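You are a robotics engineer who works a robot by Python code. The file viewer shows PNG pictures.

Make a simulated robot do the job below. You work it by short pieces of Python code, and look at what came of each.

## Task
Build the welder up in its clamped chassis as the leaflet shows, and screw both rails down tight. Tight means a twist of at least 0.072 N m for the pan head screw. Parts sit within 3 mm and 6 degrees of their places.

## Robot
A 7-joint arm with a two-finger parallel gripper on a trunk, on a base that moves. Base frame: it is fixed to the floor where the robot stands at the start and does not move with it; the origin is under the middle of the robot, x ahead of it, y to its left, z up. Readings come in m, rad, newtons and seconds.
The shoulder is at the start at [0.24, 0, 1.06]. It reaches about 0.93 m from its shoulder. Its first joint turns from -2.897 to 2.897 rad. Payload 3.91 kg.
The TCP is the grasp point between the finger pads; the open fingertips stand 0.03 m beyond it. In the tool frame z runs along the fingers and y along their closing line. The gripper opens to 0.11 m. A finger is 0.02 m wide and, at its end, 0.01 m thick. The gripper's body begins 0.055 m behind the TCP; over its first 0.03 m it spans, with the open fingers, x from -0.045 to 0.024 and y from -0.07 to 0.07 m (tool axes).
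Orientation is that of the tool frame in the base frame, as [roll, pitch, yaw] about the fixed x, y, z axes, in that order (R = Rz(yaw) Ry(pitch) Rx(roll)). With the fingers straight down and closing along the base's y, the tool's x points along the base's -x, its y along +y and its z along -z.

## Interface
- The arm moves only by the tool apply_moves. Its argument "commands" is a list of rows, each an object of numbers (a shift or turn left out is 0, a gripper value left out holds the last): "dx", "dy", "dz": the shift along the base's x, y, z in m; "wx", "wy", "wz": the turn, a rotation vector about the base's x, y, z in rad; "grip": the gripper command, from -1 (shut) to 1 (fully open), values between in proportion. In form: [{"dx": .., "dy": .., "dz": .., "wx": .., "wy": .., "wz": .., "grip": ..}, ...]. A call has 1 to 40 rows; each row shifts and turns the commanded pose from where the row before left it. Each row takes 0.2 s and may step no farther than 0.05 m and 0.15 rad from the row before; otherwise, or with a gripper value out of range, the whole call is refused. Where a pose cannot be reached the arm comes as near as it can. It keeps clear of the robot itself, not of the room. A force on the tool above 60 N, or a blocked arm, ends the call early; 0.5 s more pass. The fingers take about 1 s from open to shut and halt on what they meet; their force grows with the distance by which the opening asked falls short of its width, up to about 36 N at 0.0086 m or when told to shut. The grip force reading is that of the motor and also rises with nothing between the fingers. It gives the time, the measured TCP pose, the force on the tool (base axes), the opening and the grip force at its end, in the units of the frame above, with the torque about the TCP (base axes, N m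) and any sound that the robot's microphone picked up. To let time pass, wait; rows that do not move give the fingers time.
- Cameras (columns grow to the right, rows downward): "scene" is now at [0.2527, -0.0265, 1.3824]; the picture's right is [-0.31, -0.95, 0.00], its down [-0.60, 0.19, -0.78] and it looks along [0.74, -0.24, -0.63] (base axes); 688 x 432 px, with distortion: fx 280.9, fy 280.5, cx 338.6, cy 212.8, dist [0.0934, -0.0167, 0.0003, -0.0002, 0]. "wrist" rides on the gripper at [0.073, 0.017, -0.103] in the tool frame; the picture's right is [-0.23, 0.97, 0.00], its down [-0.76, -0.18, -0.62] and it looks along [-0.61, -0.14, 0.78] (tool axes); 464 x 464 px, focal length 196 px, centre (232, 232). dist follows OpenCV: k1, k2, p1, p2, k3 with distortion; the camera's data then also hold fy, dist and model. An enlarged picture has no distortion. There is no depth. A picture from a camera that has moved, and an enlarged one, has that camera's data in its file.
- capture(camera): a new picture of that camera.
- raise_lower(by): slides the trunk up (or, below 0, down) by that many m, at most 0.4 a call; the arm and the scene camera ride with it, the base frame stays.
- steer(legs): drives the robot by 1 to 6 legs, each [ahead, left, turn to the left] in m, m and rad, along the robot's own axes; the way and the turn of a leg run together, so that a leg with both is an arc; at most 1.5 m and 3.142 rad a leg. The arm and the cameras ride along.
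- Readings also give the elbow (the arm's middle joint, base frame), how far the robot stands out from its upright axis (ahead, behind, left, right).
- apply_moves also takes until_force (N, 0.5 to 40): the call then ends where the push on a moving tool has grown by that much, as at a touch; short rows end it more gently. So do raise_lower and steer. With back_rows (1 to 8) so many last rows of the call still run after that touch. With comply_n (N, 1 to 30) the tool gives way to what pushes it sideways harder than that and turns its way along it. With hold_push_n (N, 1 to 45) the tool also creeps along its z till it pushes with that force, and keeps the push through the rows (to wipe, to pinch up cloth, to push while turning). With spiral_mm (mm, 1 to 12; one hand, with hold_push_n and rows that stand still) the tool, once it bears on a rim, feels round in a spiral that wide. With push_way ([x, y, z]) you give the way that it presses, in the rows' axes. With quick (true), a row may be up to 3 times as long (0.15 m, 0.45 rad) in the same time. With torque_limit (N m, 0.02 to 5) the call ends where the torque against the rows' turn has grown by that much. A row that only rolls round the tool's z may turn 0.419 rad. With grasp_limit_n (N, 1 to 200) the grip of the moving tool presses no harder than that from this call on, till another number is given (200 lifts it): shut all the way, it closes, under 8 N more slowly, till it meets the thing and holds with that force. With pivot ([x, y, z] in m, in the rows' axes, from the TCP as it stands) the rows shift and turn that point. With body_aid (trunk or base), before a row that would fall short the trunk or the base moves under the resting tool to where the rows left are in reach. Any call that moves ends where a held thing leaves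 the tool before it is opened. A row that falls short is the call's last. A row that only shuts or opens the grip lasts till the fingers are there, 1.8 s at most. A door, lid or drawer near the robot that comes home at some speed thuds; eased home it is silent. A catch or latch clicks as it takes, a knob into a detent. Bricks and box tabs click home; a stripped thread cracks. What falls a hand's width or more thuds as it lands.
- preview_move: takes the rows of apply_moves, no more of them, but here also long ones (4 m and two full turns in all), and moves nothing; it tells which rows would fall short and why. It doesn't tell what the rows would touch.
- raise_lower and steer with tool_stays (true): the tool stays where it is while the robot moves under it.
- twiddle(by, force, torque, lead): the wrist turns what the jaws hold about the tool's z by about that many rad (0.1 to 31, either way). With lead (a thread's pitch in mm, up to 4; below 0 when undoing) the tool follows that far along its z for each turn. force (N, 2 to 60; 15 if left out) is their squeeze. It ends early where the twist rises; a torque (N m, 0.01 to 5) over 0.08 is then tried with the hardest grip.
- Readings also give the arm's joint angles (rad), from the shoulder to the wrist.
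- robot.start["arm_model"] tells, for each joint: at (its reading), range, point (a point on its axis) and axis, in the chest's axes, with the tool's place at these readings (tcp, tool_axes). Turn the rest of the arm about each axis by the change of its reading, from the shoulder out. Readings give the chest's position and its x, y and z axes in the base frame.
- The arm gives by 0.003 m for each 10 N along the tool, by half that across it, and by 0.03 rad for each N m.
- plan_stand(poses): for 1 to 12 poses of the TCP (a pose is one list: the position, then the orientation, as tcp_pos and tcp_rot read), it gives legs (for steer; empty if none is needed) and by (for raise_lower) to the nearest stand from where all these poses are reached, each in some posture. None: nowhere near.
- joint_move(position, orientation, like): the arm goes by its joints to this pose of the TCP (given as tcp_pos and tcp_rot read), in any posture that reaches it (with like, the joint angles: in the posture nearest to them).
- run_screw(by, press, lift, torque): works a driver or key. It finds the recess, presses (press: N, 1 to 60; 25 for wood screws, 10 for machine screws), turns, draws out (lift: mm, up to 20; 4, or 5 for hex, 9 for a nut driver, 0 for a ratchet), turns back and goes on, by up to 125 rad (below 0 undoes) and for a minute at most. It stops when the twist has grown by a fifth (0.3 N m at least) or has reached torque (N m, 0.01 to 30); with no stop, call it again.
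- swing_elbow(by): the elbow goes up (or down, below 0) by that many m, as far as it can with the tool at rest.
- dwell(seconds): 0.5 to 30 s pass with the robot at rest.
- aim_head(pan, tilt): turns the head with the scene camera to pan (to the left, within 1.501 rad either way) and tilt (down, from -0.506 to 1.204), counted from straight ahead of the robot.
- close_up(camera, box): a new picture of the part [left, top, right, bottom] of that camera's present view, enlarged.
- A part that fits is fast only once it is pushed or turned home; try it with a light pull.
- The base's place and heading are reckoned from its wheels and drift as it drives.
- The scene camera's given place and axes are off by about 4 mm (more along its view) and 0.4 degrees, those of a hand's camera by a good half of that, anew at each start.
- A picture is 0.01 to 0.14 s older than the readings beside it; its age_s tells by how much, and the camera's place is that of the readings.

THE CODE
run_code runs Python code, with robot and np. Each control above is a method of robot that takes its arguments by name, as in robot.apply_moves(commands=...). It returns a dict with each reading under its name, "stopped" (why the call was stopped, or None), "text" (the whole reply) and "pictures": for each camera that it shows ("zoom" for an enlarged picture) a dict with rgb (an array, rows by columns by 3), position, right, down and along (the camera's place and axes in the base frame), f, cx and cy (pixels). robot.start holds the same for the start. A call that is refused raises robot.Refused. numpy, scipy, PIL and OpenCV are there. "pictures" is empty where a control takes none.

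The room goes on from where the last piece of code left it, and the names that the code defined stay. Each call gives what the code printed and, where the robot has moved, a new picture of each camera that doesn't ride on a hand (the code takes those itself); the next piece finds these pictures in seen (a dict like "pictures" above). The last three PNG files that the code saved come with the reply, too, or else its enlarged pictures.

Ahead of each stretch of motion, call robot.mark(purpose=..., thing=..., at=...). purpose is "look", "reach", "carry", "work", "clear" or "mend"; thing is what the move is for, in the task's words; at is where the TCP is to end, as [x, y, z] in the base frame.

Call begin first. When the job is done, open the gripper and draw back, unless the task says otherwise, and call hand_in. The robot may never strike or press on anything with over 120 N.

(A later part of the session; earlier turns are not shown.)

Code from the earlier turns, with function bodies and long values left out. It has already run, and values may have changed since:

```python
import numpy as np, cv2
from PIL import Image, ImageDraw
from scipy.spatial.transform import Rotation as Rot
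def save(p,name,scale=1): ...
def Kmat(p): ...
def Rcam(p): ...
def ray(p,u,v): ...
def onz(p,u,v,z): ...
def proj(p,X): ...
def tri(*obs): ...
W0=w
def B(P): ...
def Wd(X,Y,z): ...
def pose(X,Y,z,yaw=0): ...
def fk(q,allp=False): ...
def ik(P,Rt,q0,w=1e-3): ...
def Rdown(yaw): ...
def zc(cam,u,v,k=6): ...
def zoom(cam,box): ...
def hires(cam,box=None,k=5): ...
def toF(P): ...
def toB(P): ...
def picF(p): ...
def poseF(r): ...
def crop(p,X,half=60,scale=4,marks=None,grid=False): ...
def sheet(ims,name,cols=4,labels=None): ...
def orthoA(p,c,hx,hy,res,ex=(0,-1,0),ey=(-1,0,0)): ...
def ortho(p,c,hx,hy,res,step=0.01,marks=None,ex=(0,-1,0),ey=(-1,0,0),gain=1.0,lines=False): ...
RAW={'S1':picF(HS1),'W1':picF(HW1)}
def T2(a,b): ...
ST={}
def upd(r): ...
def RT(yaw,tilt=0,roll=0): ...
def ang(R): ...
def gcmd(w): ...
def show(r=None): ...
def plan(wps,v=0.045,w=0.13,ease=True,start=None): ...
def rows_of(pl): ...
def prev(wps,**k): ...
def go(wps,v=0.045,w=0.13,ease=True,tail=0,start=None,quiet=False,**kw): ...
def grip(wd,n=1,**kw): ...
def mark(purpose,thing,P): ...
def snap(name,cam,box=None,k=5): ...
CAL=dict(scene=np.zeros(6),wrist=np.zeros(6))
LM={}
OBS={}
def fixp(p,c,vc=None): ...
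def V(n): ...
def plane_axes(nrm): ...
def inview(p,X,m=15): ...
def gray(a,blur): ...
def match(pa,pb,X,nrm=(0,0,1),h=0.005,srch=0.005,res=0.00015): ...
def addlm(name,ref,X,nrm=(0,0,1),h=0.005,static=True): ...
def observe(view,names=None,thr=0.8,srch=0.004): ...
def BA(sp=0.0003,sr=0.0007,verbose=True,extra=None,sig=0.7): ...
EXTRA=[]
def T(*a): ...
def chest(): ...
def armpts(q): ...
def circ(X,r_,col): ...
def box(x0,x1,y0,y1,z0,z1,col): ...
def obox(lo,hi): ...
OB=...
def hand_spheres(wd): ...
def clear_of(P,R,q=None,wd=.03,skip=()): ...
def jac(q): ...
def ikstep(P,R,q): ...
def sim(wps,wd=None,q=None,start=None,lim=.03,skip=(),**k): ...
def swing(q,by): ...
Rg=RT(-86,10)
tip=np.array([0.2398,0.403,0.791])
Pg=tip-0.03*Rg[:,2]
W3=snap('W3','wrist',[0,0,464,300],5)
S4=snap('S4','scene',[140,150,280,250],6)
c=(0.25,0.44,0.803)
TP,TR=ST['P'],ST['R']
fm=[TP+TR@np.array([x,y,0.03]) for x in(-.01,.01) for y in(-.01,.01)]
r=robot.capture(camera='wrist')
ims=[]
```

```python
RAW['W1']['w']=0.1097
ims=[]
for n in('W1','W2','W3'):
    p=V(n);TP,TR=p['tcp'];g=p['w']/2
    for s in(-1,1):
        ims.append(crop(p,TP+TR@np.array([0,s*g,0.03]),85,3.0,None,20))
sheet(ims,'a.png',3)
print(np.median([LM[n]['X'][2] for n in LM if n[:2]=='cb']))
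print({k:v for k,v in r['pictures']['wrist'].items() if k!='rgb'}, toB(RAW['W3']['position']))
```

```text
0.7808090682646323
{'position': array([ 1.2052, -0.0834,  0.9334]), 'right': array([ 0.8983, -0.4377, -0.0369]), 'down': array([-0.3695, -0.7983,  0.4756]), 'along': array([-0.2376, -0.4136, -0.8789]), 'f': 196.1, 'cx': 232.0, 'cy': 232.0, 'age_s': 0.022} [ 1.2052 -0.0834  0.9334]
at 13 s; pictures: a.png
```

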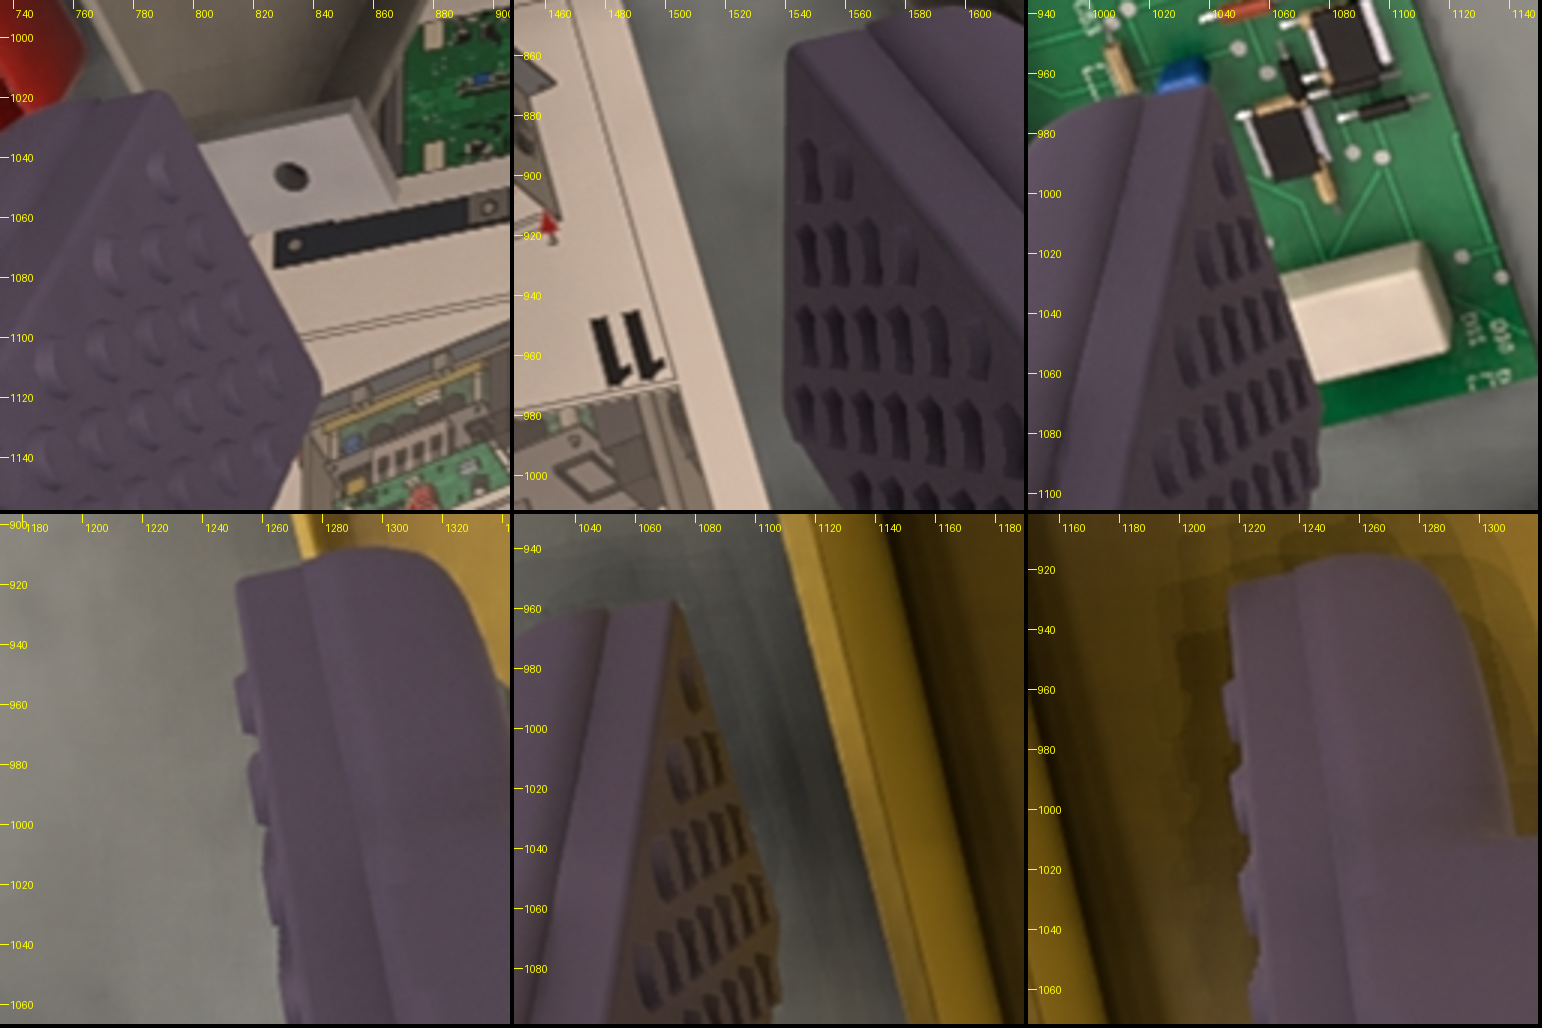

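```python
lib9=r'''
CS=[]   # samples of the camera's nominal pose in the tool frame
def camnom():
    a=np.array(CS); return np.median(a[:,:3],0),Rot.from_rotvec(a[:,3:].mean(0)).as_matrix()
def pose_from_cam(p):
    t,Rn=camnom(); R=Rcam(p)@Rn.T; return np.array(p['position'])-R@t,R
def settle():
    p=picF(robot.capture(camera='wrist')['pictures']['wrist']); P,R=poseF(ST['r'])
    s=np.r_[(p['position']-P)@R,Rot.from_matrix(R.T@Rcam(p)).as_rotvec()]
    t,Rn=camnom()
    if np.linalg.norm(s[:3]-t)<0.0012 and ST.get('sampled')!=ST['r']['time']: CS.append(s); ST['sampled']=ST['r']['time']
    ST['P'],ST['R']=pose_from_cam(p); return ST['P'],ST['R']
def fingers_fn(cs,cw,L):
    t,Rn=camnom(); pos=t+Rn@cw[:3]; R=Rn@Rot.from_rotvec(cw[3:]).as_matrix(); out=[]
    def res(par):
        a,dl,zt=par;o=[]
        for n,sx,sy,u,v in FING:
            p=RAW[n];C=(np.array([sx*a,sy*(p['w']/2+dl),zt])-pos)@R
            o+=[(C[0]/C[2]*p['f']+p['cx']-u)/1.5,(C[1]/C[2]*p['f']+p['cy']-v)/1.5]
        return np.r_[o,(a-.01)/.0005,(dl-.0005)/.0007,(zt-.03)/.0004]
    par=np.array([.01,.0005,.03])
    for it in range(2):
        r0=res(par);J=np.array([(res(par+d*1e-6)-r0)/1e-6 for d in np.eye(3)]).T;par=par-np.linalg.lstsq(J,r0,rcond=None)[0]
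    fingers_fn.par=par; return res(par)
'''
open('lib9.py','w').write(lib9); exec(lib9)
for n in('W1','W2'):
    p=RAW[n];TP,TR=p['tcp'];CS.append(np.r_[(p['position']-TP)@TR,Rot.from_matrix(TR.T@Rcam(p)).as_rotvec()])
p=picF(W0);TP,TR=poseF(robot.start);CS.append(np.r_[(p['position']-TP)@TR,Rot.from_matrix(TR.T@Rcam(p)).as_rotvec()])
p=RAW['W3'];TP,TR=p['tcp'];CS.append(np.r_[np.mean(CS,0)[:3],Rot.from_matrix(TR.T@Rcam(p)).as_rotvec()])
print(np.array(CS),camnom())
FING=[('W1',1,-1,791.5,1016.5),('W1',-1,-1,844,1118),('W1',1,1,1540.5,856.5),('W1',-1,1,1539,985),('W2',1,-1,1041,963.5),('W2',-1,-1,1078.5,1071),('W2',1,1,1251,918),('W3',1,-1,1074,956.5),('W3',-1,-1,1108.5,1065),('W3',1,1,1216,926)]
EXTRA[:]=[fingers_fn]
ob,errs=BA(); print(np.round(fingers_fn(CAL['scene'],CAL['wrist'],None),1),fingers_fn.par)
print('board z',np.median([LM[n]['X'][2] for n in LM if n[:2]=='cb']))
for n in('stFL','stFR','stBL','stBR','tabFL','tabBR','mFL','r1','r4'): print(n,LM[n]['X']*1e3)
print(settle()[0]*1e3,ang(ST['R']))
RAW['W3']['tcp']=(ST['P'],ST['R'])
ortho(V('W3'),(0.25,0.44,0.8035),0.08,0.04,0.0002,marks=[ST['P']+ST['R'][:,2]*0.016]).save('a.png')
```

```text
[[ 0.0734  0.0171 -0.1033 -0.477  -0.6005  1.7259]
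 [ 0.0737  0.0173 -0.103  -0.4786 -0.6042  1.7229]
 [ 0.0737  0.0175 -0.1038 -0.4742 -0.6021  1.724 ]
 [ 0.0736  0.0173 -0.1034 -0.4791 -0.6025  1.723 ]] (array([ 0.0736,  0.0173, -0.1033]), array([[-0.2276, -0.7622, -0.6061],
       [ 0.9738, -0.1778, -0.142 ],
       [ 0.0004, -0.6225,  0.7826]]))
scene [ 1.24 -2.88 -1.93 -6.33 -0.01 -2.37] +- [0.61 0.88 0.75 1.34 0.83 1.21]
wrist [ 0.81  0.62  3.96  2.24 -4.35 -5.35] +- [0.15 0.3  0.56 1.14 0.86 1.07]
S1 93 med 0.04 >3px: 0 [-0.08 -0.09  0.13  0.02  0.07 -0.02]
S2 95 med 0.05 >3px: 0 [ 0.01  0.02  0.01  0.04 -0.01 -0.01]
S3 72 med 0.04 >3px: 0 [ 0.08  0.07 -0.12 -0.08 -0.    0.05]
W1 96 med 0.05 >3px: 0 [-0.04 -0.01 -0.08 -0.18  0.18 -0.57]
W2 38 med 0.11 >3px: 0 [-0.23 -0.11  0.1   0.02  0.1   0.77]
W3 23 med 0.06 >3px: 0 [ 0.26  0.14 -0.04 -0.05 -0.06 -0.19]
[-0.4 -0.4  0.6 -0.4 -0.1  0.6  0.2 -1.3  0.4 -0.4 -0.   0.8 -0.5  0.5 -0.2 -0.3 -0.2  1.   0.3 -0.1 -0.4  0.2  0.1] [0.0098 0.0007 0.03  ]
board z 0.781435480669177
stFL [-46.3107  90.5046 829.7431]
stFR [ -46.1234 -119.1184  830.2146]
stBL [ 47.5535  90.54   829.7727]
stBR [  47.6576 -118.7539  830.5311]
tabFL [ -54.2734  145.6513 1025.3473]
tabBR [  55.2987 -148.2814 1025.3698]
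mFL [ -98.8694 -261.5313  783.0953]
r1 [-135.8648  336.3608  789.7616]
r4 [-132.6818   43.1184  789.4751]
[241.4528 398.181  818.5246] [-85.8919  10.2892  -0.2497]
at 13 s; pictures: a.png
```

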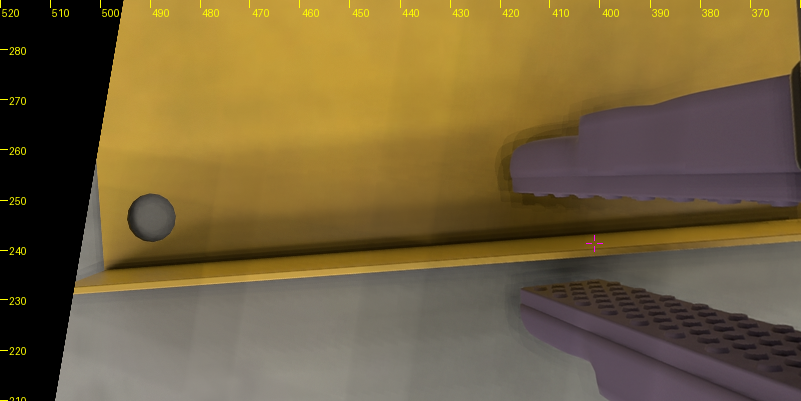

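```python
def level_fn(cs,cw,L):
    return np.array([(L[a][2]-L[b][2])/0.00012 for a,b in LEVEL])
LEVEL=[('jigFL','jigFR'),('tabFL','tabFR'),('tabFR','tabBR'),('clFL','clBL'),('clFR','clBR'),('clFL','clFR'),('mFL','mBR'),('r1','r4')]
level_fn.names=sorted({a for p in LEVEL for a in p}); EXTRA[:]=[fingers_fn,level_fn]
ob,errs=BA()
print('board z',np.median([LM[n]['X'][2] for n in LM if n[:2]=='cb']))
for n in('stFL','stFR','stBL','stBR','tabFL','tabBR','mFL','r1','r4'): print(n,LM[n]['X']*1e3)
Pg=ST['P']+[-0.0013,0,0.0026]
go([(Pg,Rg,0.008)],tail=0)
grip(0.0); settle(); print(ST['P']*1e3,ang(ST['R']))
W4=snap('W4','wrist',[120,0,464,300],5); save(W4,'a.png',0.6)
```

```text
scene [ 1.25 -2.89 -1.93 -6.33 -0.03 -2.35] +- [0.6  0.84 0.75 1.26 0.83 1.12]
wrist [ 0.81  0.62  3.96  2.23 -4.33 -5.33] +- [0.15 0.3  0.55 1.1  0.85 1.03]
S1 93 med 0.05 >3px: 0 [-0.08 -0.09  0.13  0.02  0.07 -0.02]
S2 95 med 0.05 >3px: 0 [ 0.01  0.01  0.01  0.04 -0.01 -0.01]
S3 72 med 0.04 >3px: 0 [ 0.08  0.07 -0.12 -0.08 -0.    0.04]
W1 96 med 0.05 >3px: 0 [-0.04 -0.02 -0.08 -0.19  0.18 -0.57]
W2 38 med 0.11 >3px: 0 [-0.23 -0.11  0.1   0.02  0.09  0.77]
W3 23 med 0.05 >3px: 0 [ 0.26  0.14 -0.03 -0.05 -0.05 -0.19]
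board z 0.7814443106048876
stFL [-46.3132  90.5046 829.7674]
stFR [ -46.1273 -119.1093  830.2362]
stBL [ 47.547   90.54   829.7974]
stBR [  47.6492 -118.7447  830.553 ]
tabFL [ -54.3066  145.6149 1025.441 ]
tabBR [  55.2412 -148.2503 1025.4441]
mFL [ -98.8786 -261.5012  783.1465]
r1 [-135.8567  336.3773  789.7423]
r4 [-132.7215   43.1056  789.737 ]
t=13.2 P [240.471  399.4674 821.3   ] ypr [-85.84   9.97  -0.15] F [-0.2  0.1 -0.1] T [ 0.01  0.01 -0.01] w 7.4 ff 0.0 elb [-0.018  0.136  1.124] q [-0.29  1.52 -2.13  0.58 -0.97  1.13 -0.89] 
   > joints allow a turn about the tool's z of: [4.014, -2.094]
t=14.0 P [240.3754 399.438  821.3   ] ypr [-85.84   9.97  -0.15] F [-0.9 -0.1  0.2] T [-0.01 -0.   -0.03] w 0.2 ff 34.3 elb [-0.02   0.136  1.126] q [-0.29  1.52 -2.13  0.57 -0.97  1.13 -0.89] 
   > mean force: [0.0, 0.0, -0.13]
   > joints allow a turn about the tool's z of: [4.014, -2.094]
[240.2561 399.307  821.0154] [-85.8972   9.8493  -0.1317]
at 14 s; pictures: scene, a.png
```

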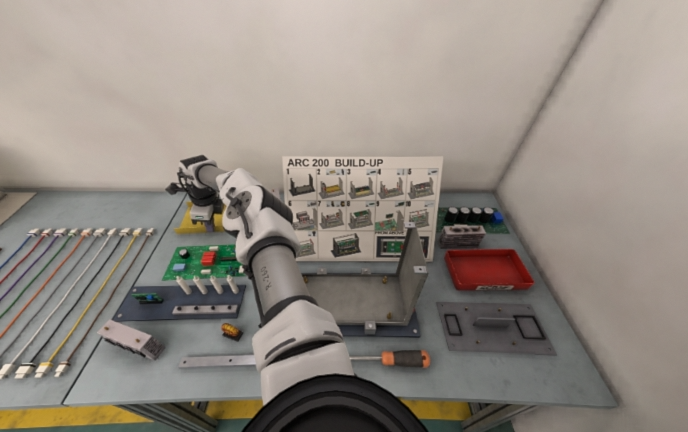

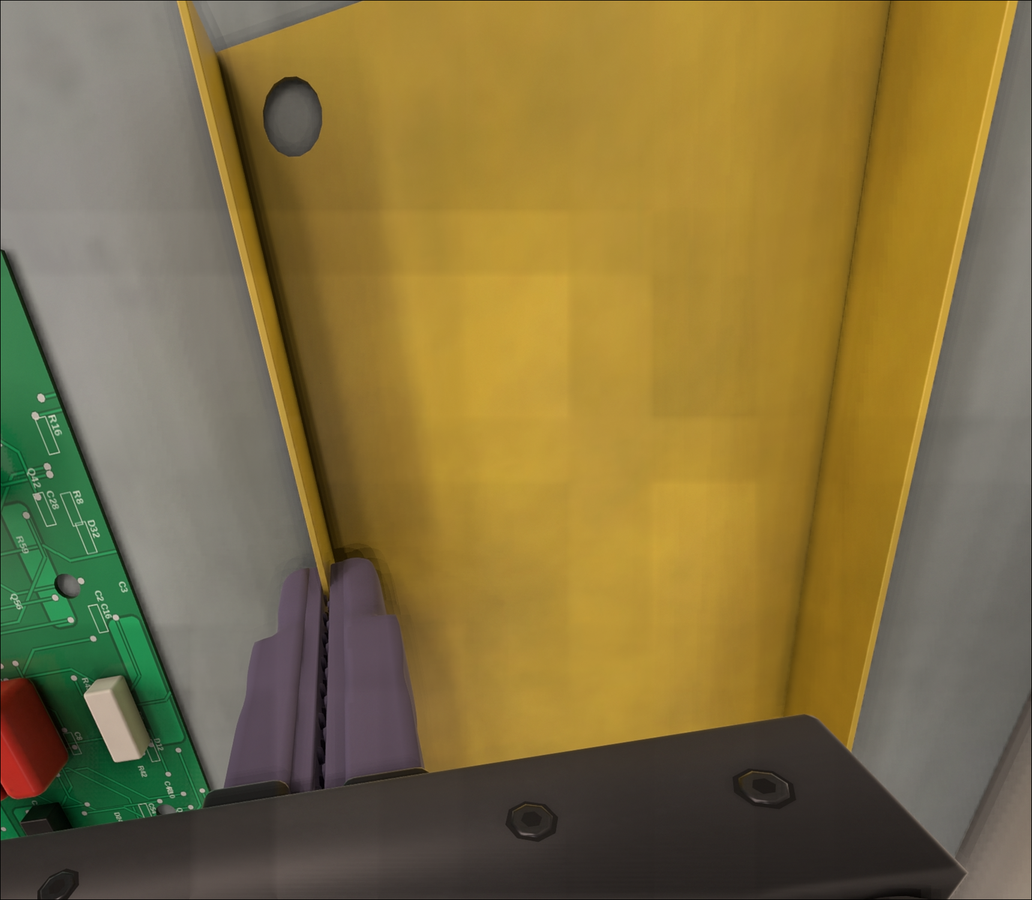

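```python
lib10=r'''
def blob(p,X,rad,dark=True,res=0.0001,ch=None,show=None,nrm=(0,0,1),thr=None):
    """centre of a round spot near X in the plane through X"""
    ex,ey=plane_axes(nrm);h=rad*1.9;A_=orthoA(p,X,h,h,res,ex,ey).astype(np.float32);n=A_.shape[0]
    g=A_.mean(2) if ch is None else ch(A_);g=cv2.GaussianBlur(g,(0,0),1)
    if not dark: g=-g
    yy,xx=np.mgrid[:n,:n]-(n-1)/2;rr=np.hypot(xx,yy)*res
    t=thr if thr is not None else (np.percentile(g[rr<rad*1.3],15)+np.median(g[(rr>rad*1.4)&(rr<h)]))/2
    m=(g<t).astype(np.uint8);k,lab,st,cen=cv2.connectedComponentsWithStats(m)
    i=max(range(1,k),key=lambda i:((lab==i)&(rr<rad*1.3)).sum());c=max(cv2.findContours((lab==i).astype(np.uint8),cv2.RETR_EXTERNAL,cv2.CHAIN_APPROX_NONE)[0],key=len)
    c=cv2.convexHull(c);M=cv2.moments(c);x,y=M['m10']/M['m00'],M['m01']/M['m00']
    if show is not None:
        a=A_.astype(np.uint8).copy();cv2.polylines(a,[c],True,(255,0,255));show.append(Image.fromarray(a))
    return np.array(X)+ex*(x-(n-1)/2)*res+ey*(y-(n-1)/2)*res,2*np.sqrt(M['m00']/np.pi)*res
def Rz(d): return Rot.from_euler('z',d,degrees=True).as_matrix()
def hold(C,yaw,Ro=None):
    """remember the held part's pose (centre C, yaw) in the tool frame"""
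    Ro=Rz(yaw) if Ro is None else Ro; ST['oC']=ST['R'].T@(np.array(C)-ST['P']); ST['oR']=ST['R'].T@Ro
def tool_for(C,yaw=0,Ro=None):
    Ro=Rz(yaw) if Ro is None else Ro; R=Ro@ST['oR'].T; return np.array(C)-R@ST['oC'],R
def part(): return ST['P']+ST['R']@ST['oC'],ST['R']@ST['oR']
def fit2(model,meas):
    m=np.array(model)[:,:2];x=np.array(meas)[:,:2];a=m-m.mean(0);b=x-x.mean(0)
    yaw=np.degrees(np.arctan2((a[:,0]*b[:,1]-a[:,1]*b[:,0]).sum(),(a*b).sum()));R=Rz(yaw)[:2,:2];c=x.mean(0)-R@m.mean(0)
    return c,yaw,x-(m@R.T+c)
'''
open('lib10.py','w').write(lib10); exec(lib10)
ye=lambda A:A[...,0]-A[...,2]
sh=[];z=0.7808
hs={}
for v_,X in(('S2',(.340,.503,z)),('S2',(.355,.294,z)),('W2',(.355,.294,z)),('W2',(.246,.497,z)),('W3',(.246,.497,z)),('W4',(.246,.497,z))):
    c_,d_=blob(V(v_),X,0.0055,ch=ye,show=sh); print(v_,c_*1e3,d_*1e3)
sheet(sh,'a.png',6)
```

```text
S2 [338.1997 503.2564 780.8   ] 10.534493757135024
S2 [353.7206 294.6086 780.8   ] 10.656464469744606
W2 [353.598  295.1989 780.8   ] 10.940332874406929
W2 [245.0429 496.6998 780.8   ] 11.322091563131618
W3 [245.0172 496.7407 780.8   ] 11.341193006432178
W4 [245.3457 497.342  780.8   ] 11.29281509636432
at 14 s; pictures: a.png
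```

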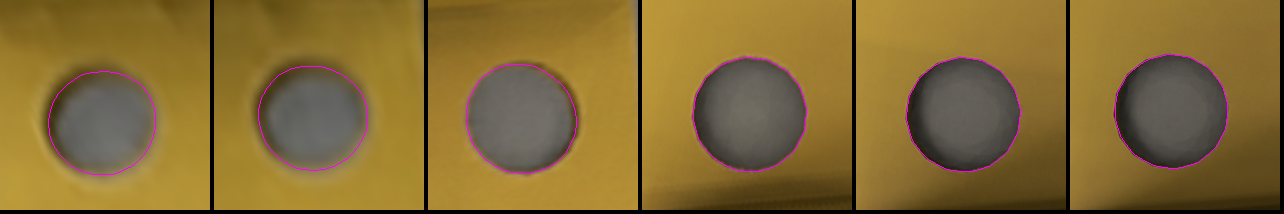

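```python
hold((0.2998,0.3961,0.780),4.1)
CH=np.array([0.0007,-0.0142])
Ph,Rh=tool_for((*CH,0.839),0.0); print(Ph,ang(Rh))
wps=[(ST['P']+[-0.005,0,0.10],ST['R'],None,0.05),((0.09,0.36,1.115),Rh,None,0.08),(Ph+[0,-0.003,0.245],Rh,None,0.04),(Ph+[0,-0.003,0.05],Rh,None,0.02),(Ph,Rh)]
sim(wps,wd=0.002,lim=.04)
def part_clear(wps,half,off=(0,0,0),lim=.02,skip=(),start=None):
    g=np.array([[x,y,z] for x in np.linspace(-1,1,7) for y in np.linspace(-1,1,13) for z in(-1,0,1)])*half+off;best={};pl=plan(wps,v=.004,w=.03,ease=False,start=start)
    for i,(P,R,_) in enumerate(pl):
        R=R.as_matrix();C=P+(ST['oC']+g@ST['oR'].T)@R.T
        for k,(c,Rb,h) in OB.items():
            if k in skip: continue
            d=np.abs((C-c)@Rb)-h; d=(np.linalg.norm(np.maximum(d,0),axis=1)+np.minimum(d.max(1),0)).min()
            if d<best.get(k,(9,))[0]: best[k]=(d,i)
    print('part:',', '.join('%s %.1f@%d%%'%(k,d*1e3,100*i/(len(pl)-1)) for k,(d,i) in sorted(best.items(),key=lambda a:a[1][0]) if d<lim))
part_clear(wps,np.array([.06,.117,.012]),(0,0,.012),lim=.04)
prev(wps)
```

```text
[-0.0585 -0.0067  0.88  ] [-89.9972   9.8493  -0.1317]
sim: ikerr 0.0000 q [ 1.31  1.76 -1.93  2.46 -1.65  1.04 -0.46] elb [-0.228 -0.331  1.218] | finger-bench 11@0%, elbow-wallL 35@0%, elbow-tabBL 37@0%
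part: bench 1.5@0%, tabBR 1.8@82%, tabFR 1.8@80%, holder 5.2@100%, flBR 15.2@83%, flFR 15.9@82%, wallR 23.8@81%, tabFL 33.2@80%, tabBL 33.2@80%
24 rows: every row is in reach
at 14 s; pictures: scene
```

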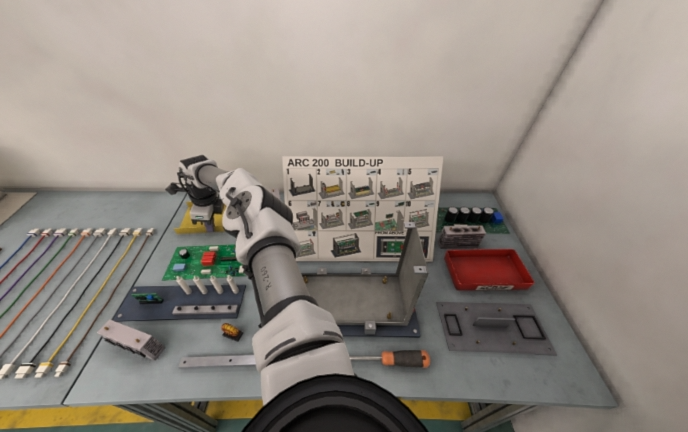

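```python
wps=[(ST['P']+[-0.005,0,0.10],ST['R'],None,0.05),((0.09,0.36,1.125),Rh,None,0.08),(Ph+[0,0.013,0.255],Rh,None,0.035),(Ph+[0,0.011,0.15],Rh,None,0.02),(Ph+[0,-0.004,0.095],Rh,None,0.02),(Ph+[0,-0.002,0.02],Rh,None,0.02),(Ph,Rh)]
part_clear(wps,np.array([.06,.117,.012]),(0,0,.012),lim=.04)
mark('carry','yellow liner',Ph-[0,0,0.037])
go(wps,v=0.04,tail=1); settle(); print(ST['P']*1e3,ang(ST['R']),part()[0]*1e3)
W5=snap('W5','wrist',[0,0,464,300],5); save(W5,'a.png',0.6)
S5=snap('S5','scene',[255,230,440,345],6); save(S5,'b.png',1.2)
```

```text
part: bench 1.5@0%, holder 5.2@100%, flBR 14.7@91%, tabBR 15.2@83%, tabFR 15.2@83%, flFR 15.4@91%, tabFL 18.5@80%, tabBL 18.5@80%, wallR 23.3@91%, flBL 33.0@82%, flFL 33.3@82%
t=19.7 P [-60.7511  -7.5992 880.7   ] ypr [-89.85  10.08   0.15] F [ 0.6 -0.1 -0.3] T [0.03 0.06 0.03] w 0.2 ff 34.3 elb [-0.259 -0.343  1.102] q [ 1.41  1.43 -1.79  2.46 -1.74  1.39 -0.52] 
   > joints allow a turn about the tool's z of: [3.665, -2.443]
[-59.5554  -6.7257 880.5795] [-89.6994  10.071    0.1237] [ -0.5313 -13.6701 839.2763]
at 20 s; pictures: scene, a.png, b.png
```

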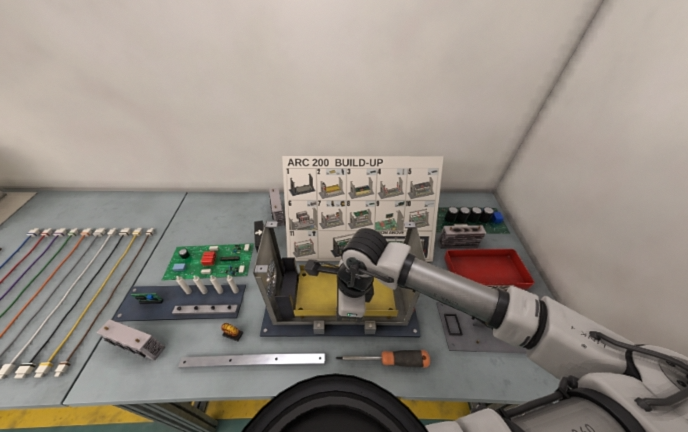

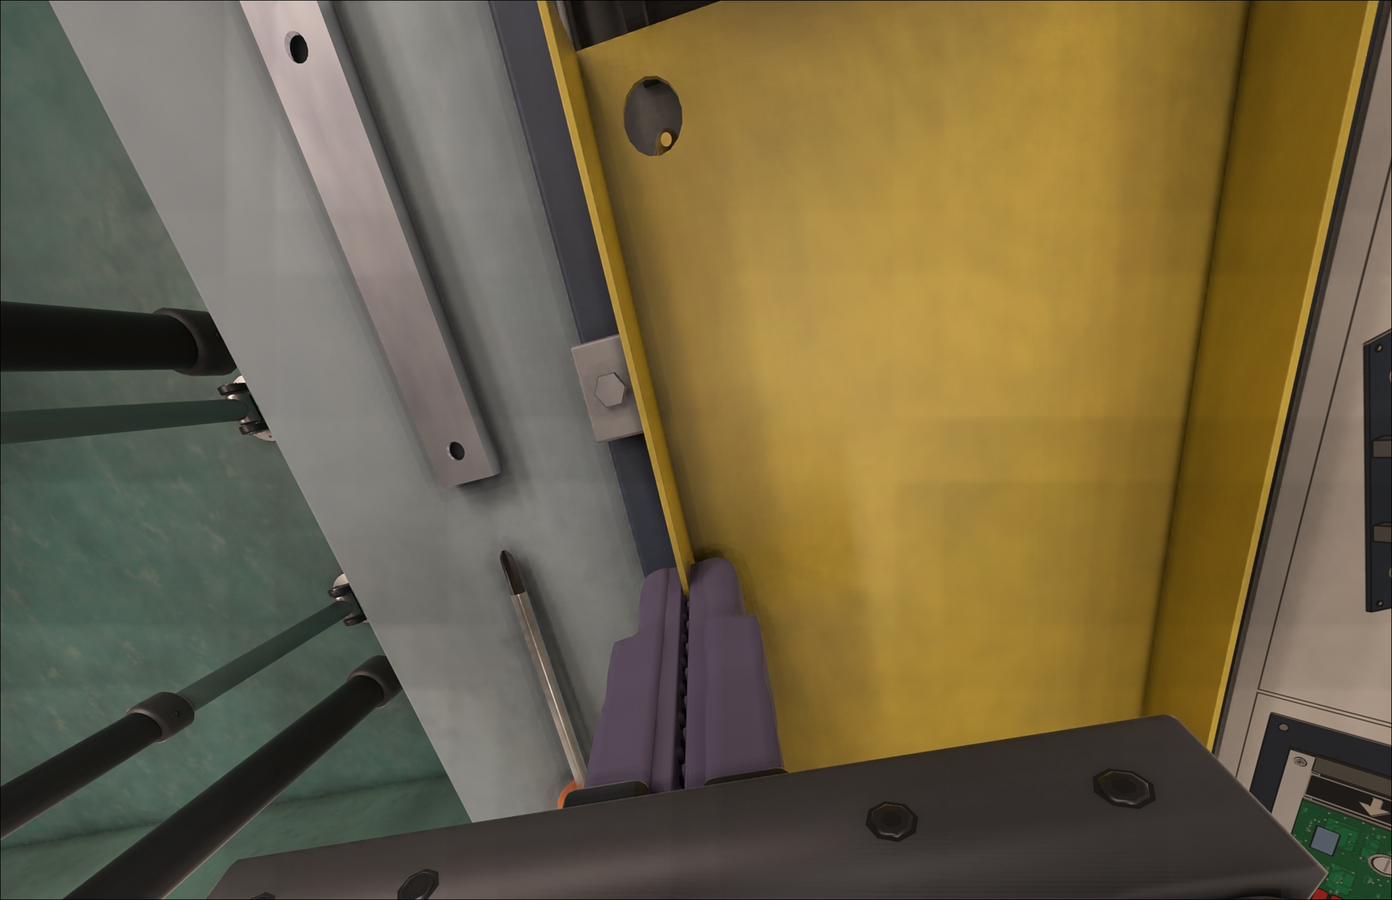

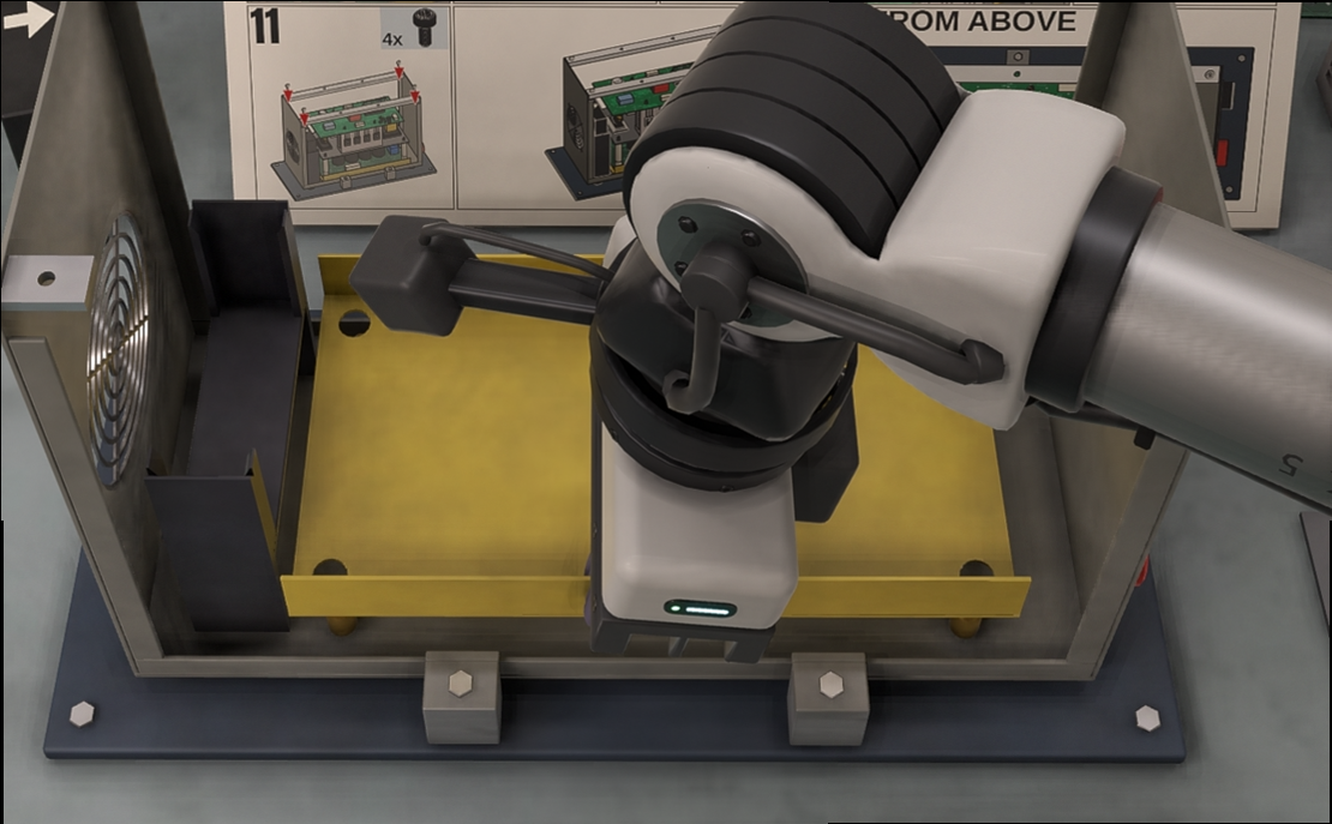

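```python
for v_ in('W5','S5'): print(observe(v_,srch=0.004))
OBS[('W5','stFL')]=np.array([666/.6,139/.6])
ob,errs=BA()
print([(n,np.round(e,1)) for n,e in zip([n for v_,n in ob if v_=='W5'],errs['W5'])])
for n in('stFL','stFR','stBL','stBR'): print(n,LM[n]['X']*1e3)
C,Ro=part(); sh=[]
for v_,m in(('W5',(-.047,.105)),('S5',(.047,.105))):
    X=C+Ro@np.array([*m,0.0008]); c_,d_=blob(V(v_),X,0.0055,ch=lambda A:A[...,1]+A[...,0]-2*A[...,2],show=sh); print(v_,X*1e3,c_*1e3,d_*1e3)
sheet(sh,'a.png',6)
print(onz(V('W5'),666/.6,139/.6,0.830)*1e3)
Pd,Rd=tool_for((*CH,0.802),0.0)
sim([(Pd,Rd)],wd=0.002,lim=.05)
```

```text
4
12
scene [ 1.26 -2.76 -2.17 -6.69  0.07 -1.74] +- [0.52 0.81 0.66 1.14 0.74 0.8 ]
wrist [ 0.78  0.7   3.84  2.9  -4.14 -4.68] +- [0.14 0.28 0.54 0.99 0.75 0.8 ]
S1 93 med 0.05 >3px: 0 [-0.08 -0.09  0.07  0.06  0.13 -0.04]
S2 95 med 0.05 >3px: 0 [ 0.02 -0.    0.03  0.03 -0.01 -0.02]
S3 72 med 0.05 >3px: 0 [ 0.06  0.07 -0.11 -0.09 -0.01  0.01]
S5 12 med 0.05 >3px: 0 [ 0.01  0.02  0.02 -0.02 -0.03  0.06]
W1 96 med 0.06 >3px: 0 [-0.04 -0.15 -0.27 -0.48  0.11 -0.6 ]
W2 38 med 0.11 >3px: 0 [-0.32 -0.1   0.02  0.06 -0.02  0.57]
W3 23 med 0.07 >3px: 0 [ 0.36  0.25 -0.24 -0.06 -0.18 -0.3 ]
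W5 5 med 0.19 >3px: 0 [-0.01  0.01  0.47  0.09 -0.13  0.17]
[('r3', np.float64(0.2)), ('r4', np.float64(1.3)), ('lf18', np.float64(0.2)), ('lf34', np.float64(0.5)), ('stFL', np.float64(0.1))]
stFL [-46.6344  90.6711 829.6836]
stFR [ -46.3787 -119.1857  829.5625]
stBL [ 47.4693  90.6216 829.2088]
stBR [  47.4978 -118.8692  829.8331]
W5 [-48.1525  91.0432 840.689 ] [-48.1145  91.2531 840.689 ] 11.195147814388417
S5 [ 45.8449  91.6051 840.2764] [ 45.8816  91.6536 840.2764] 10.614264040238064
[-46.63    90.5972 830.    ]
sim: ikerr 0.0000 q [ 1.41  1.39 -1.9   2.42 -1.85  1.35 -0.52] elb [-0.262 -0.338  1.084] | forearm-tabFR 18@100%, forearm-wallR 23@100%, forearm-flFR 31@100%, finger-bench 33@100%, wrist-tabFR 44@100%
at 20 s; pictures: a.png
```

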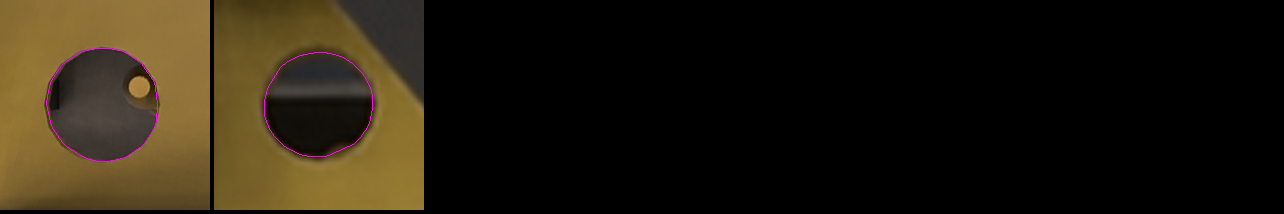

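```python
CH=np.array([0.0005,-0.0142])
P1,Rd=tool_for((*CH,0.832),0.0); Pd,Rd=tool_for((*CH,0.799),0.0)
go([(P1,Rd,None,0.003),(Pd,Rd)],v=0.01,until_force=3); settle(); print(ST['P']*1e3,ang(ST['R']),part()[0]*1e3)
W6=snap('W6','wrist',[60,0,400,240],5); save(W6,'a.png',0.6)
S6=snap('S6','scene',[255,250,440,345],6); save(S6,'b.png',1.2)
```

```text
t=21.7 P [-60.0675  -9.4814 855.2   ] ypr [-90.25   9.63  -0.32] F [ 0.3  0.4 -0.6] T [ 0.02 -0.02 -0.01] w 0.2 ff 34.5 elb [-0.261 -0.342  1.093] q [ 1.41  1.41 -1.87  2.44 -1.82  1.36 -0.51] STOP: stopped in row 5: the force on the tool changed by as much as was asked; the commanded pose now lies on the row's line, as far along as the tool got
   > joints allow a turn about the tool's z of: [3.665, -2.443]
   > stopped in row 5: the force on the tool changed by as much as was asked; the commanded pose now lies on the row's line, as far along as the tool got
[-60.0955  -7.9124 854.9633] [-90.1985   9.6331  -0.3393] [ -0.8191 -15.7672 814.1879]
at 22 s; pictures: scene, a.png, b.png
```

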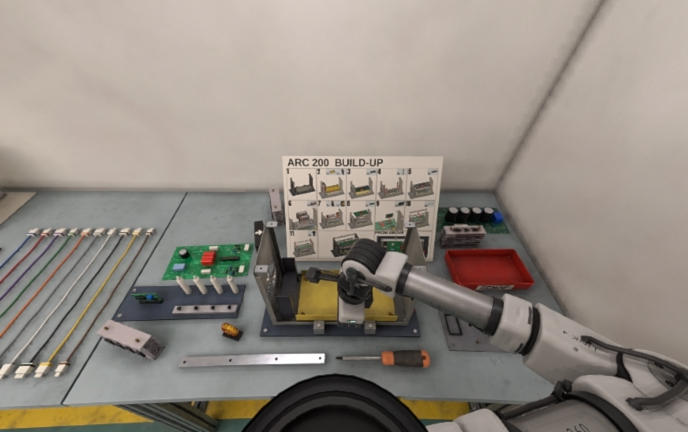

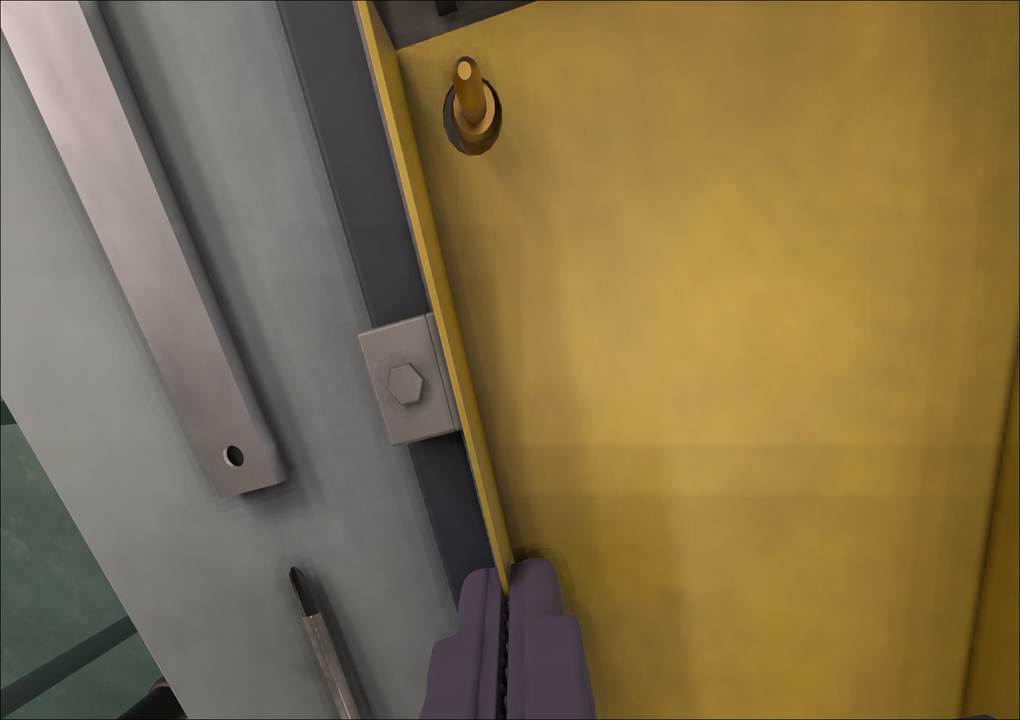

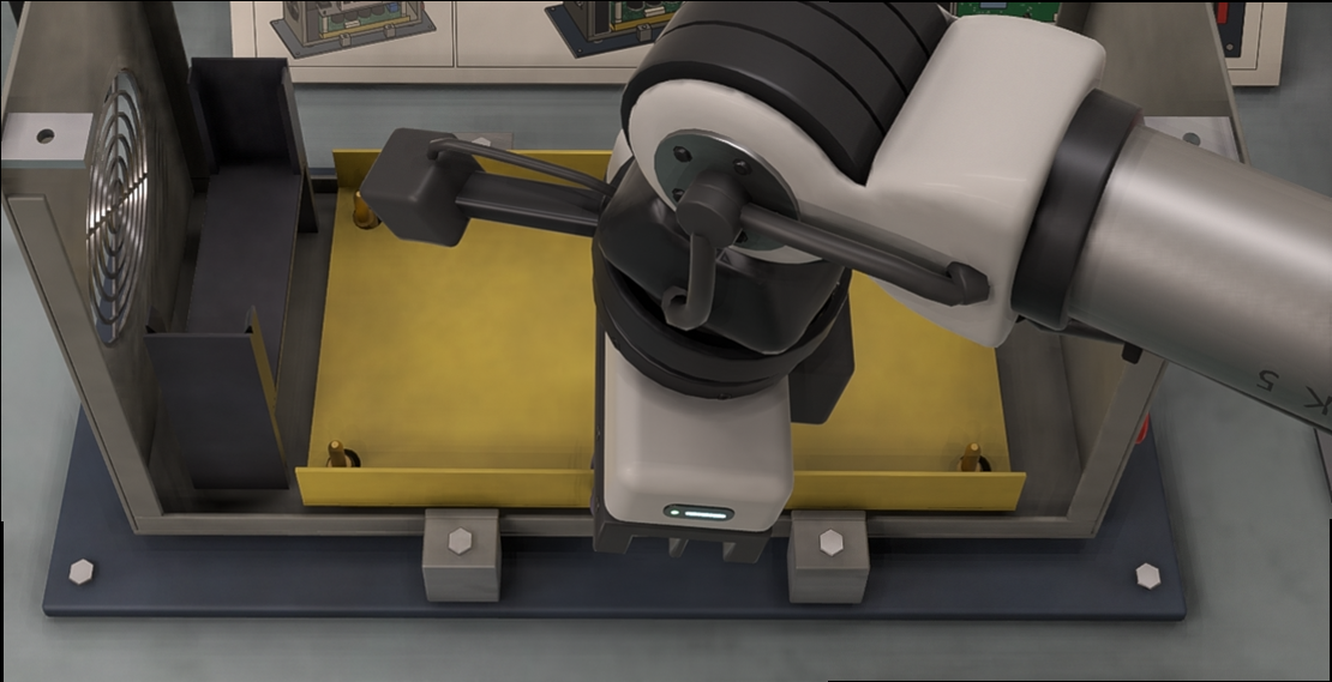

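```python
def st(): 
    settle(); C,Ro=part(); print('  settled P',np.round(ST['P']*1e3,2),'ypr',np.round(ang(ST['R']),2),'part',np.round(C*1e3,2),'part rot',np.round(np.degrees(Rot.from_matrix(Ro).as_rotvec()),2))
P1,Rd=tool_for((*CH,0.8145),0.0)
go([(P1,Rd)],tail=1); st()
Pd,Rd=tool_for((*CH,0.799),0.0)
go([(Pd,Rd)],v=0.003,until_force=3); st()
```

```text
t=22.1 P [-56.3546  -7.6068 857.1   ] ypr [-90.25   9.63  -0.21] F [0.4 0.5 0.3] T [ 0.02 -0.    0.03] w 0.2 ff 34.3 elb [-0.259 -0.339  1.092] q [ 1.4   1.41 -1.86  2.44 -1.82  1.36 -0.51] 
   > joints allow a turn about the tool's z of: [3.665, -2.443]
  settled P [-58.84  -8.08 857.63] ypr [-90.11   9.58  -0.29] part [  0.41 -15.88 816.81] part rot [-0.27 -0.16 -0.14]
t=23.7 P [-58.2367  -6.9303 848.5   ] ypr [-89.96  10.2   -0.09] F [-0.6 -0.1 -1.4] T [0.01 0.09 0.04] w 0.2 ff 34.7 elb [-0.264 -0.339  1.089] q [ 1.41  1.4  -1.88  2.42 -1.83  1.34 -0.52] STOP: stopped in row 6: the force on the tool changed by as much as was asked; the commanded pose now lies on the row's line, as far along as the tool got
   > joints allow a turn about the tool's z of: [3.665, -2.443]
   > stopped in row 6: the force on the tool changed by as much as was asked; the commanded pose now lies on the row's line, as far along as the tool got
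  settled P [-57.84  -6.51 849.21] ypr [-89.95  10.25  -0.06] part [  1.28 -13.62 808.07] part rot [0.4  0.07 0.06]
at 24 s; pictures: scene
```

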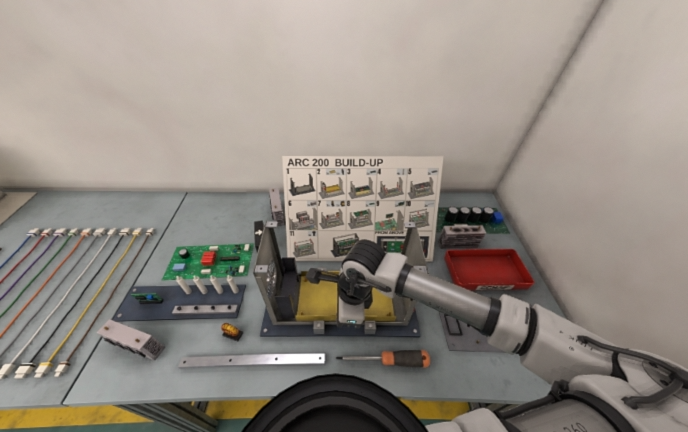

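```python
upd(robot.dwell(seconds=0.5)); show(); st()
W6=snap('W6','wrist',[110,0,260,150],6); save(W6,'a.png',1)
S6=snap('S6','scene',[255,250,440,345],6); save(S6,'b.png',1.2)
```

```text
t=24.2 P [-57.5676  -6.7245 849.7   ] ypr [-90.02  10.14   0.21] F [-2.1 -0.3 -0.4] T [0.02 0.14 0.07] w 0.2 ff 34.9 elb [-0.263 -0.34   1.088] q [ 1.4   1.4  -1.88  2.42 -1.82  1.34 -0.52] 
   > mean force: [-1.49, 0.31, -0.9]
  settled P [-57.8   -8.69 848.87] ypr [-89.95  10.04   0.16] part [  1.17 -15.91 807.54] part rot [0.19 0.29 0.1 ]
at 24 s; pictures: scene, a.png, b.png
```

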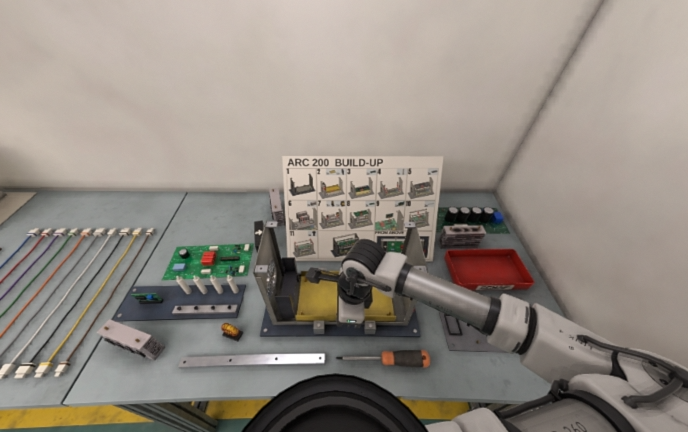

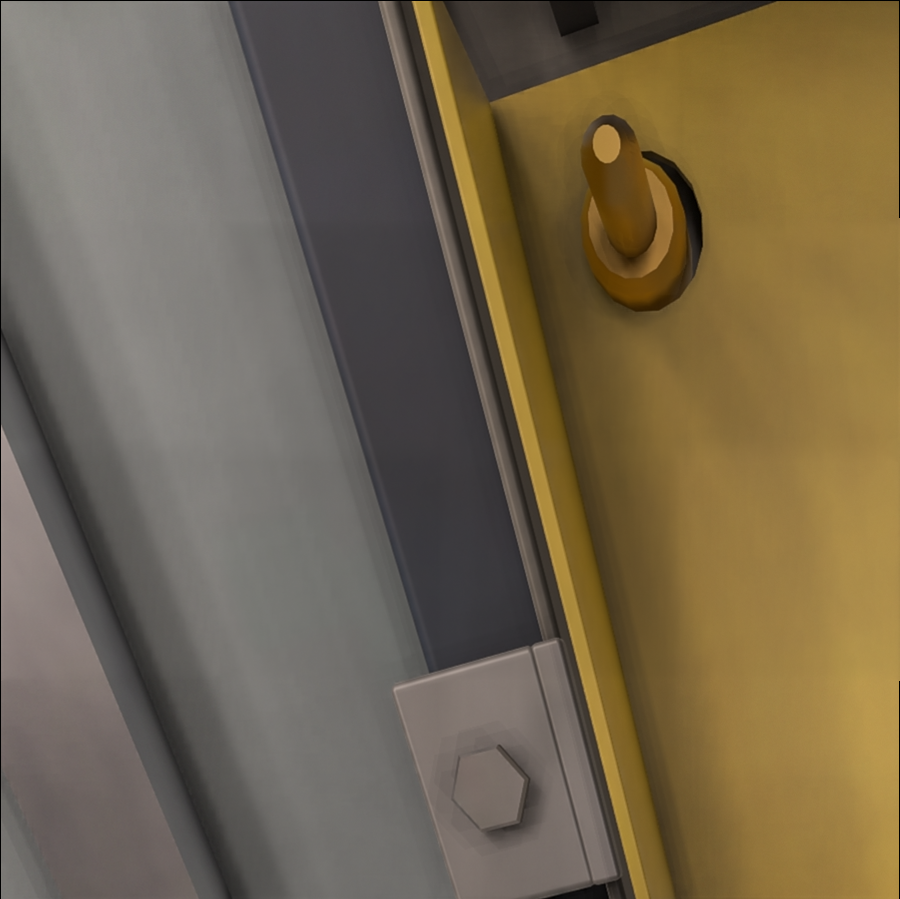

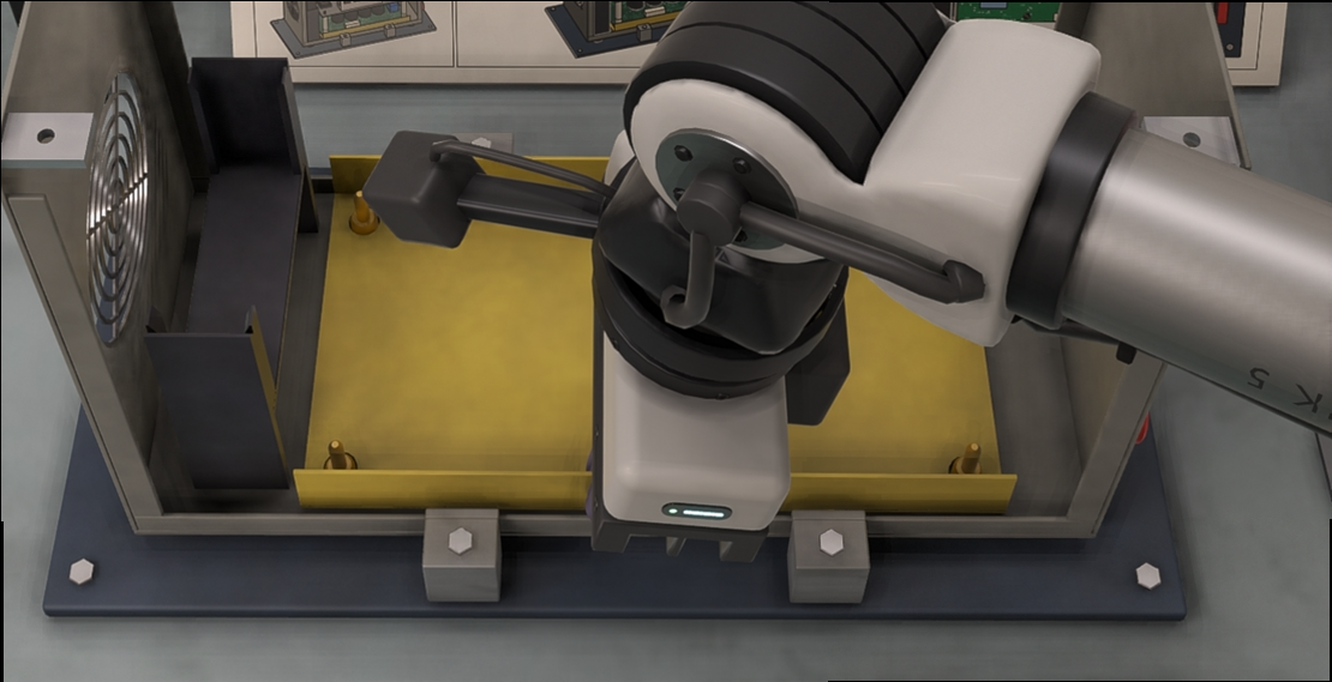

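```python
p=V('W6'); print(onz(p,606,144,0.8297)*1e3,LM['stFL']['X']*1e3); print(onz(p,490,787,LM['clFL']['X'][2])*1e3,LM['clFL']['X']*1e3)
print('W6 cam pose ->',pose_from_cam(RAW['W6'])[0]*1e3)
for i in range(4):
    p=picF(robot.capture(camera='wrist')['pictures']['wrist']); print(pose_from_cam(p)[0]*1e3,ang(pose_from_cam(p)[1]),p['age_s'])
print(RAW['S2']['position'],RAW['S3']['position'],RAW['S4']['position'],RAW['S5']['position'],RAW['S6']['position'])
```

```text
[-46.8428  88.7948 829.7   ] [-46.6344  90.6711 829.6836]
[-73.4969  47.244  817.8236] [-73.0225  49.1615 817.8236]
W6 cam pose -> [-57.7982  -8.6882 848.8735]
[-57.7982  -8.6882 848.8735] [-89.9517  10.0386   0.159 ] 0.021
[-57.7982  -8.6882 848.8735] [-89.9517  10.0386   0.159 ] 0.021
[-57.7982  -8.6882 848.8735] [-89.9517  10.0386   0.159 ] 0.021
[-57.7982  -8.6882 848.8735] [-89.9517  10.0386   0.159 ] 0.021
[-0.3424  0.003   1.4703] [-0.3425  0.0031  1.4721] [-0.3424  0.003   1.4725] [-0.3423  0.0031  1.4717] [-0.3426  0.0031  1.4717]
at 24 s; pictures: none, as the robot has not moved
```

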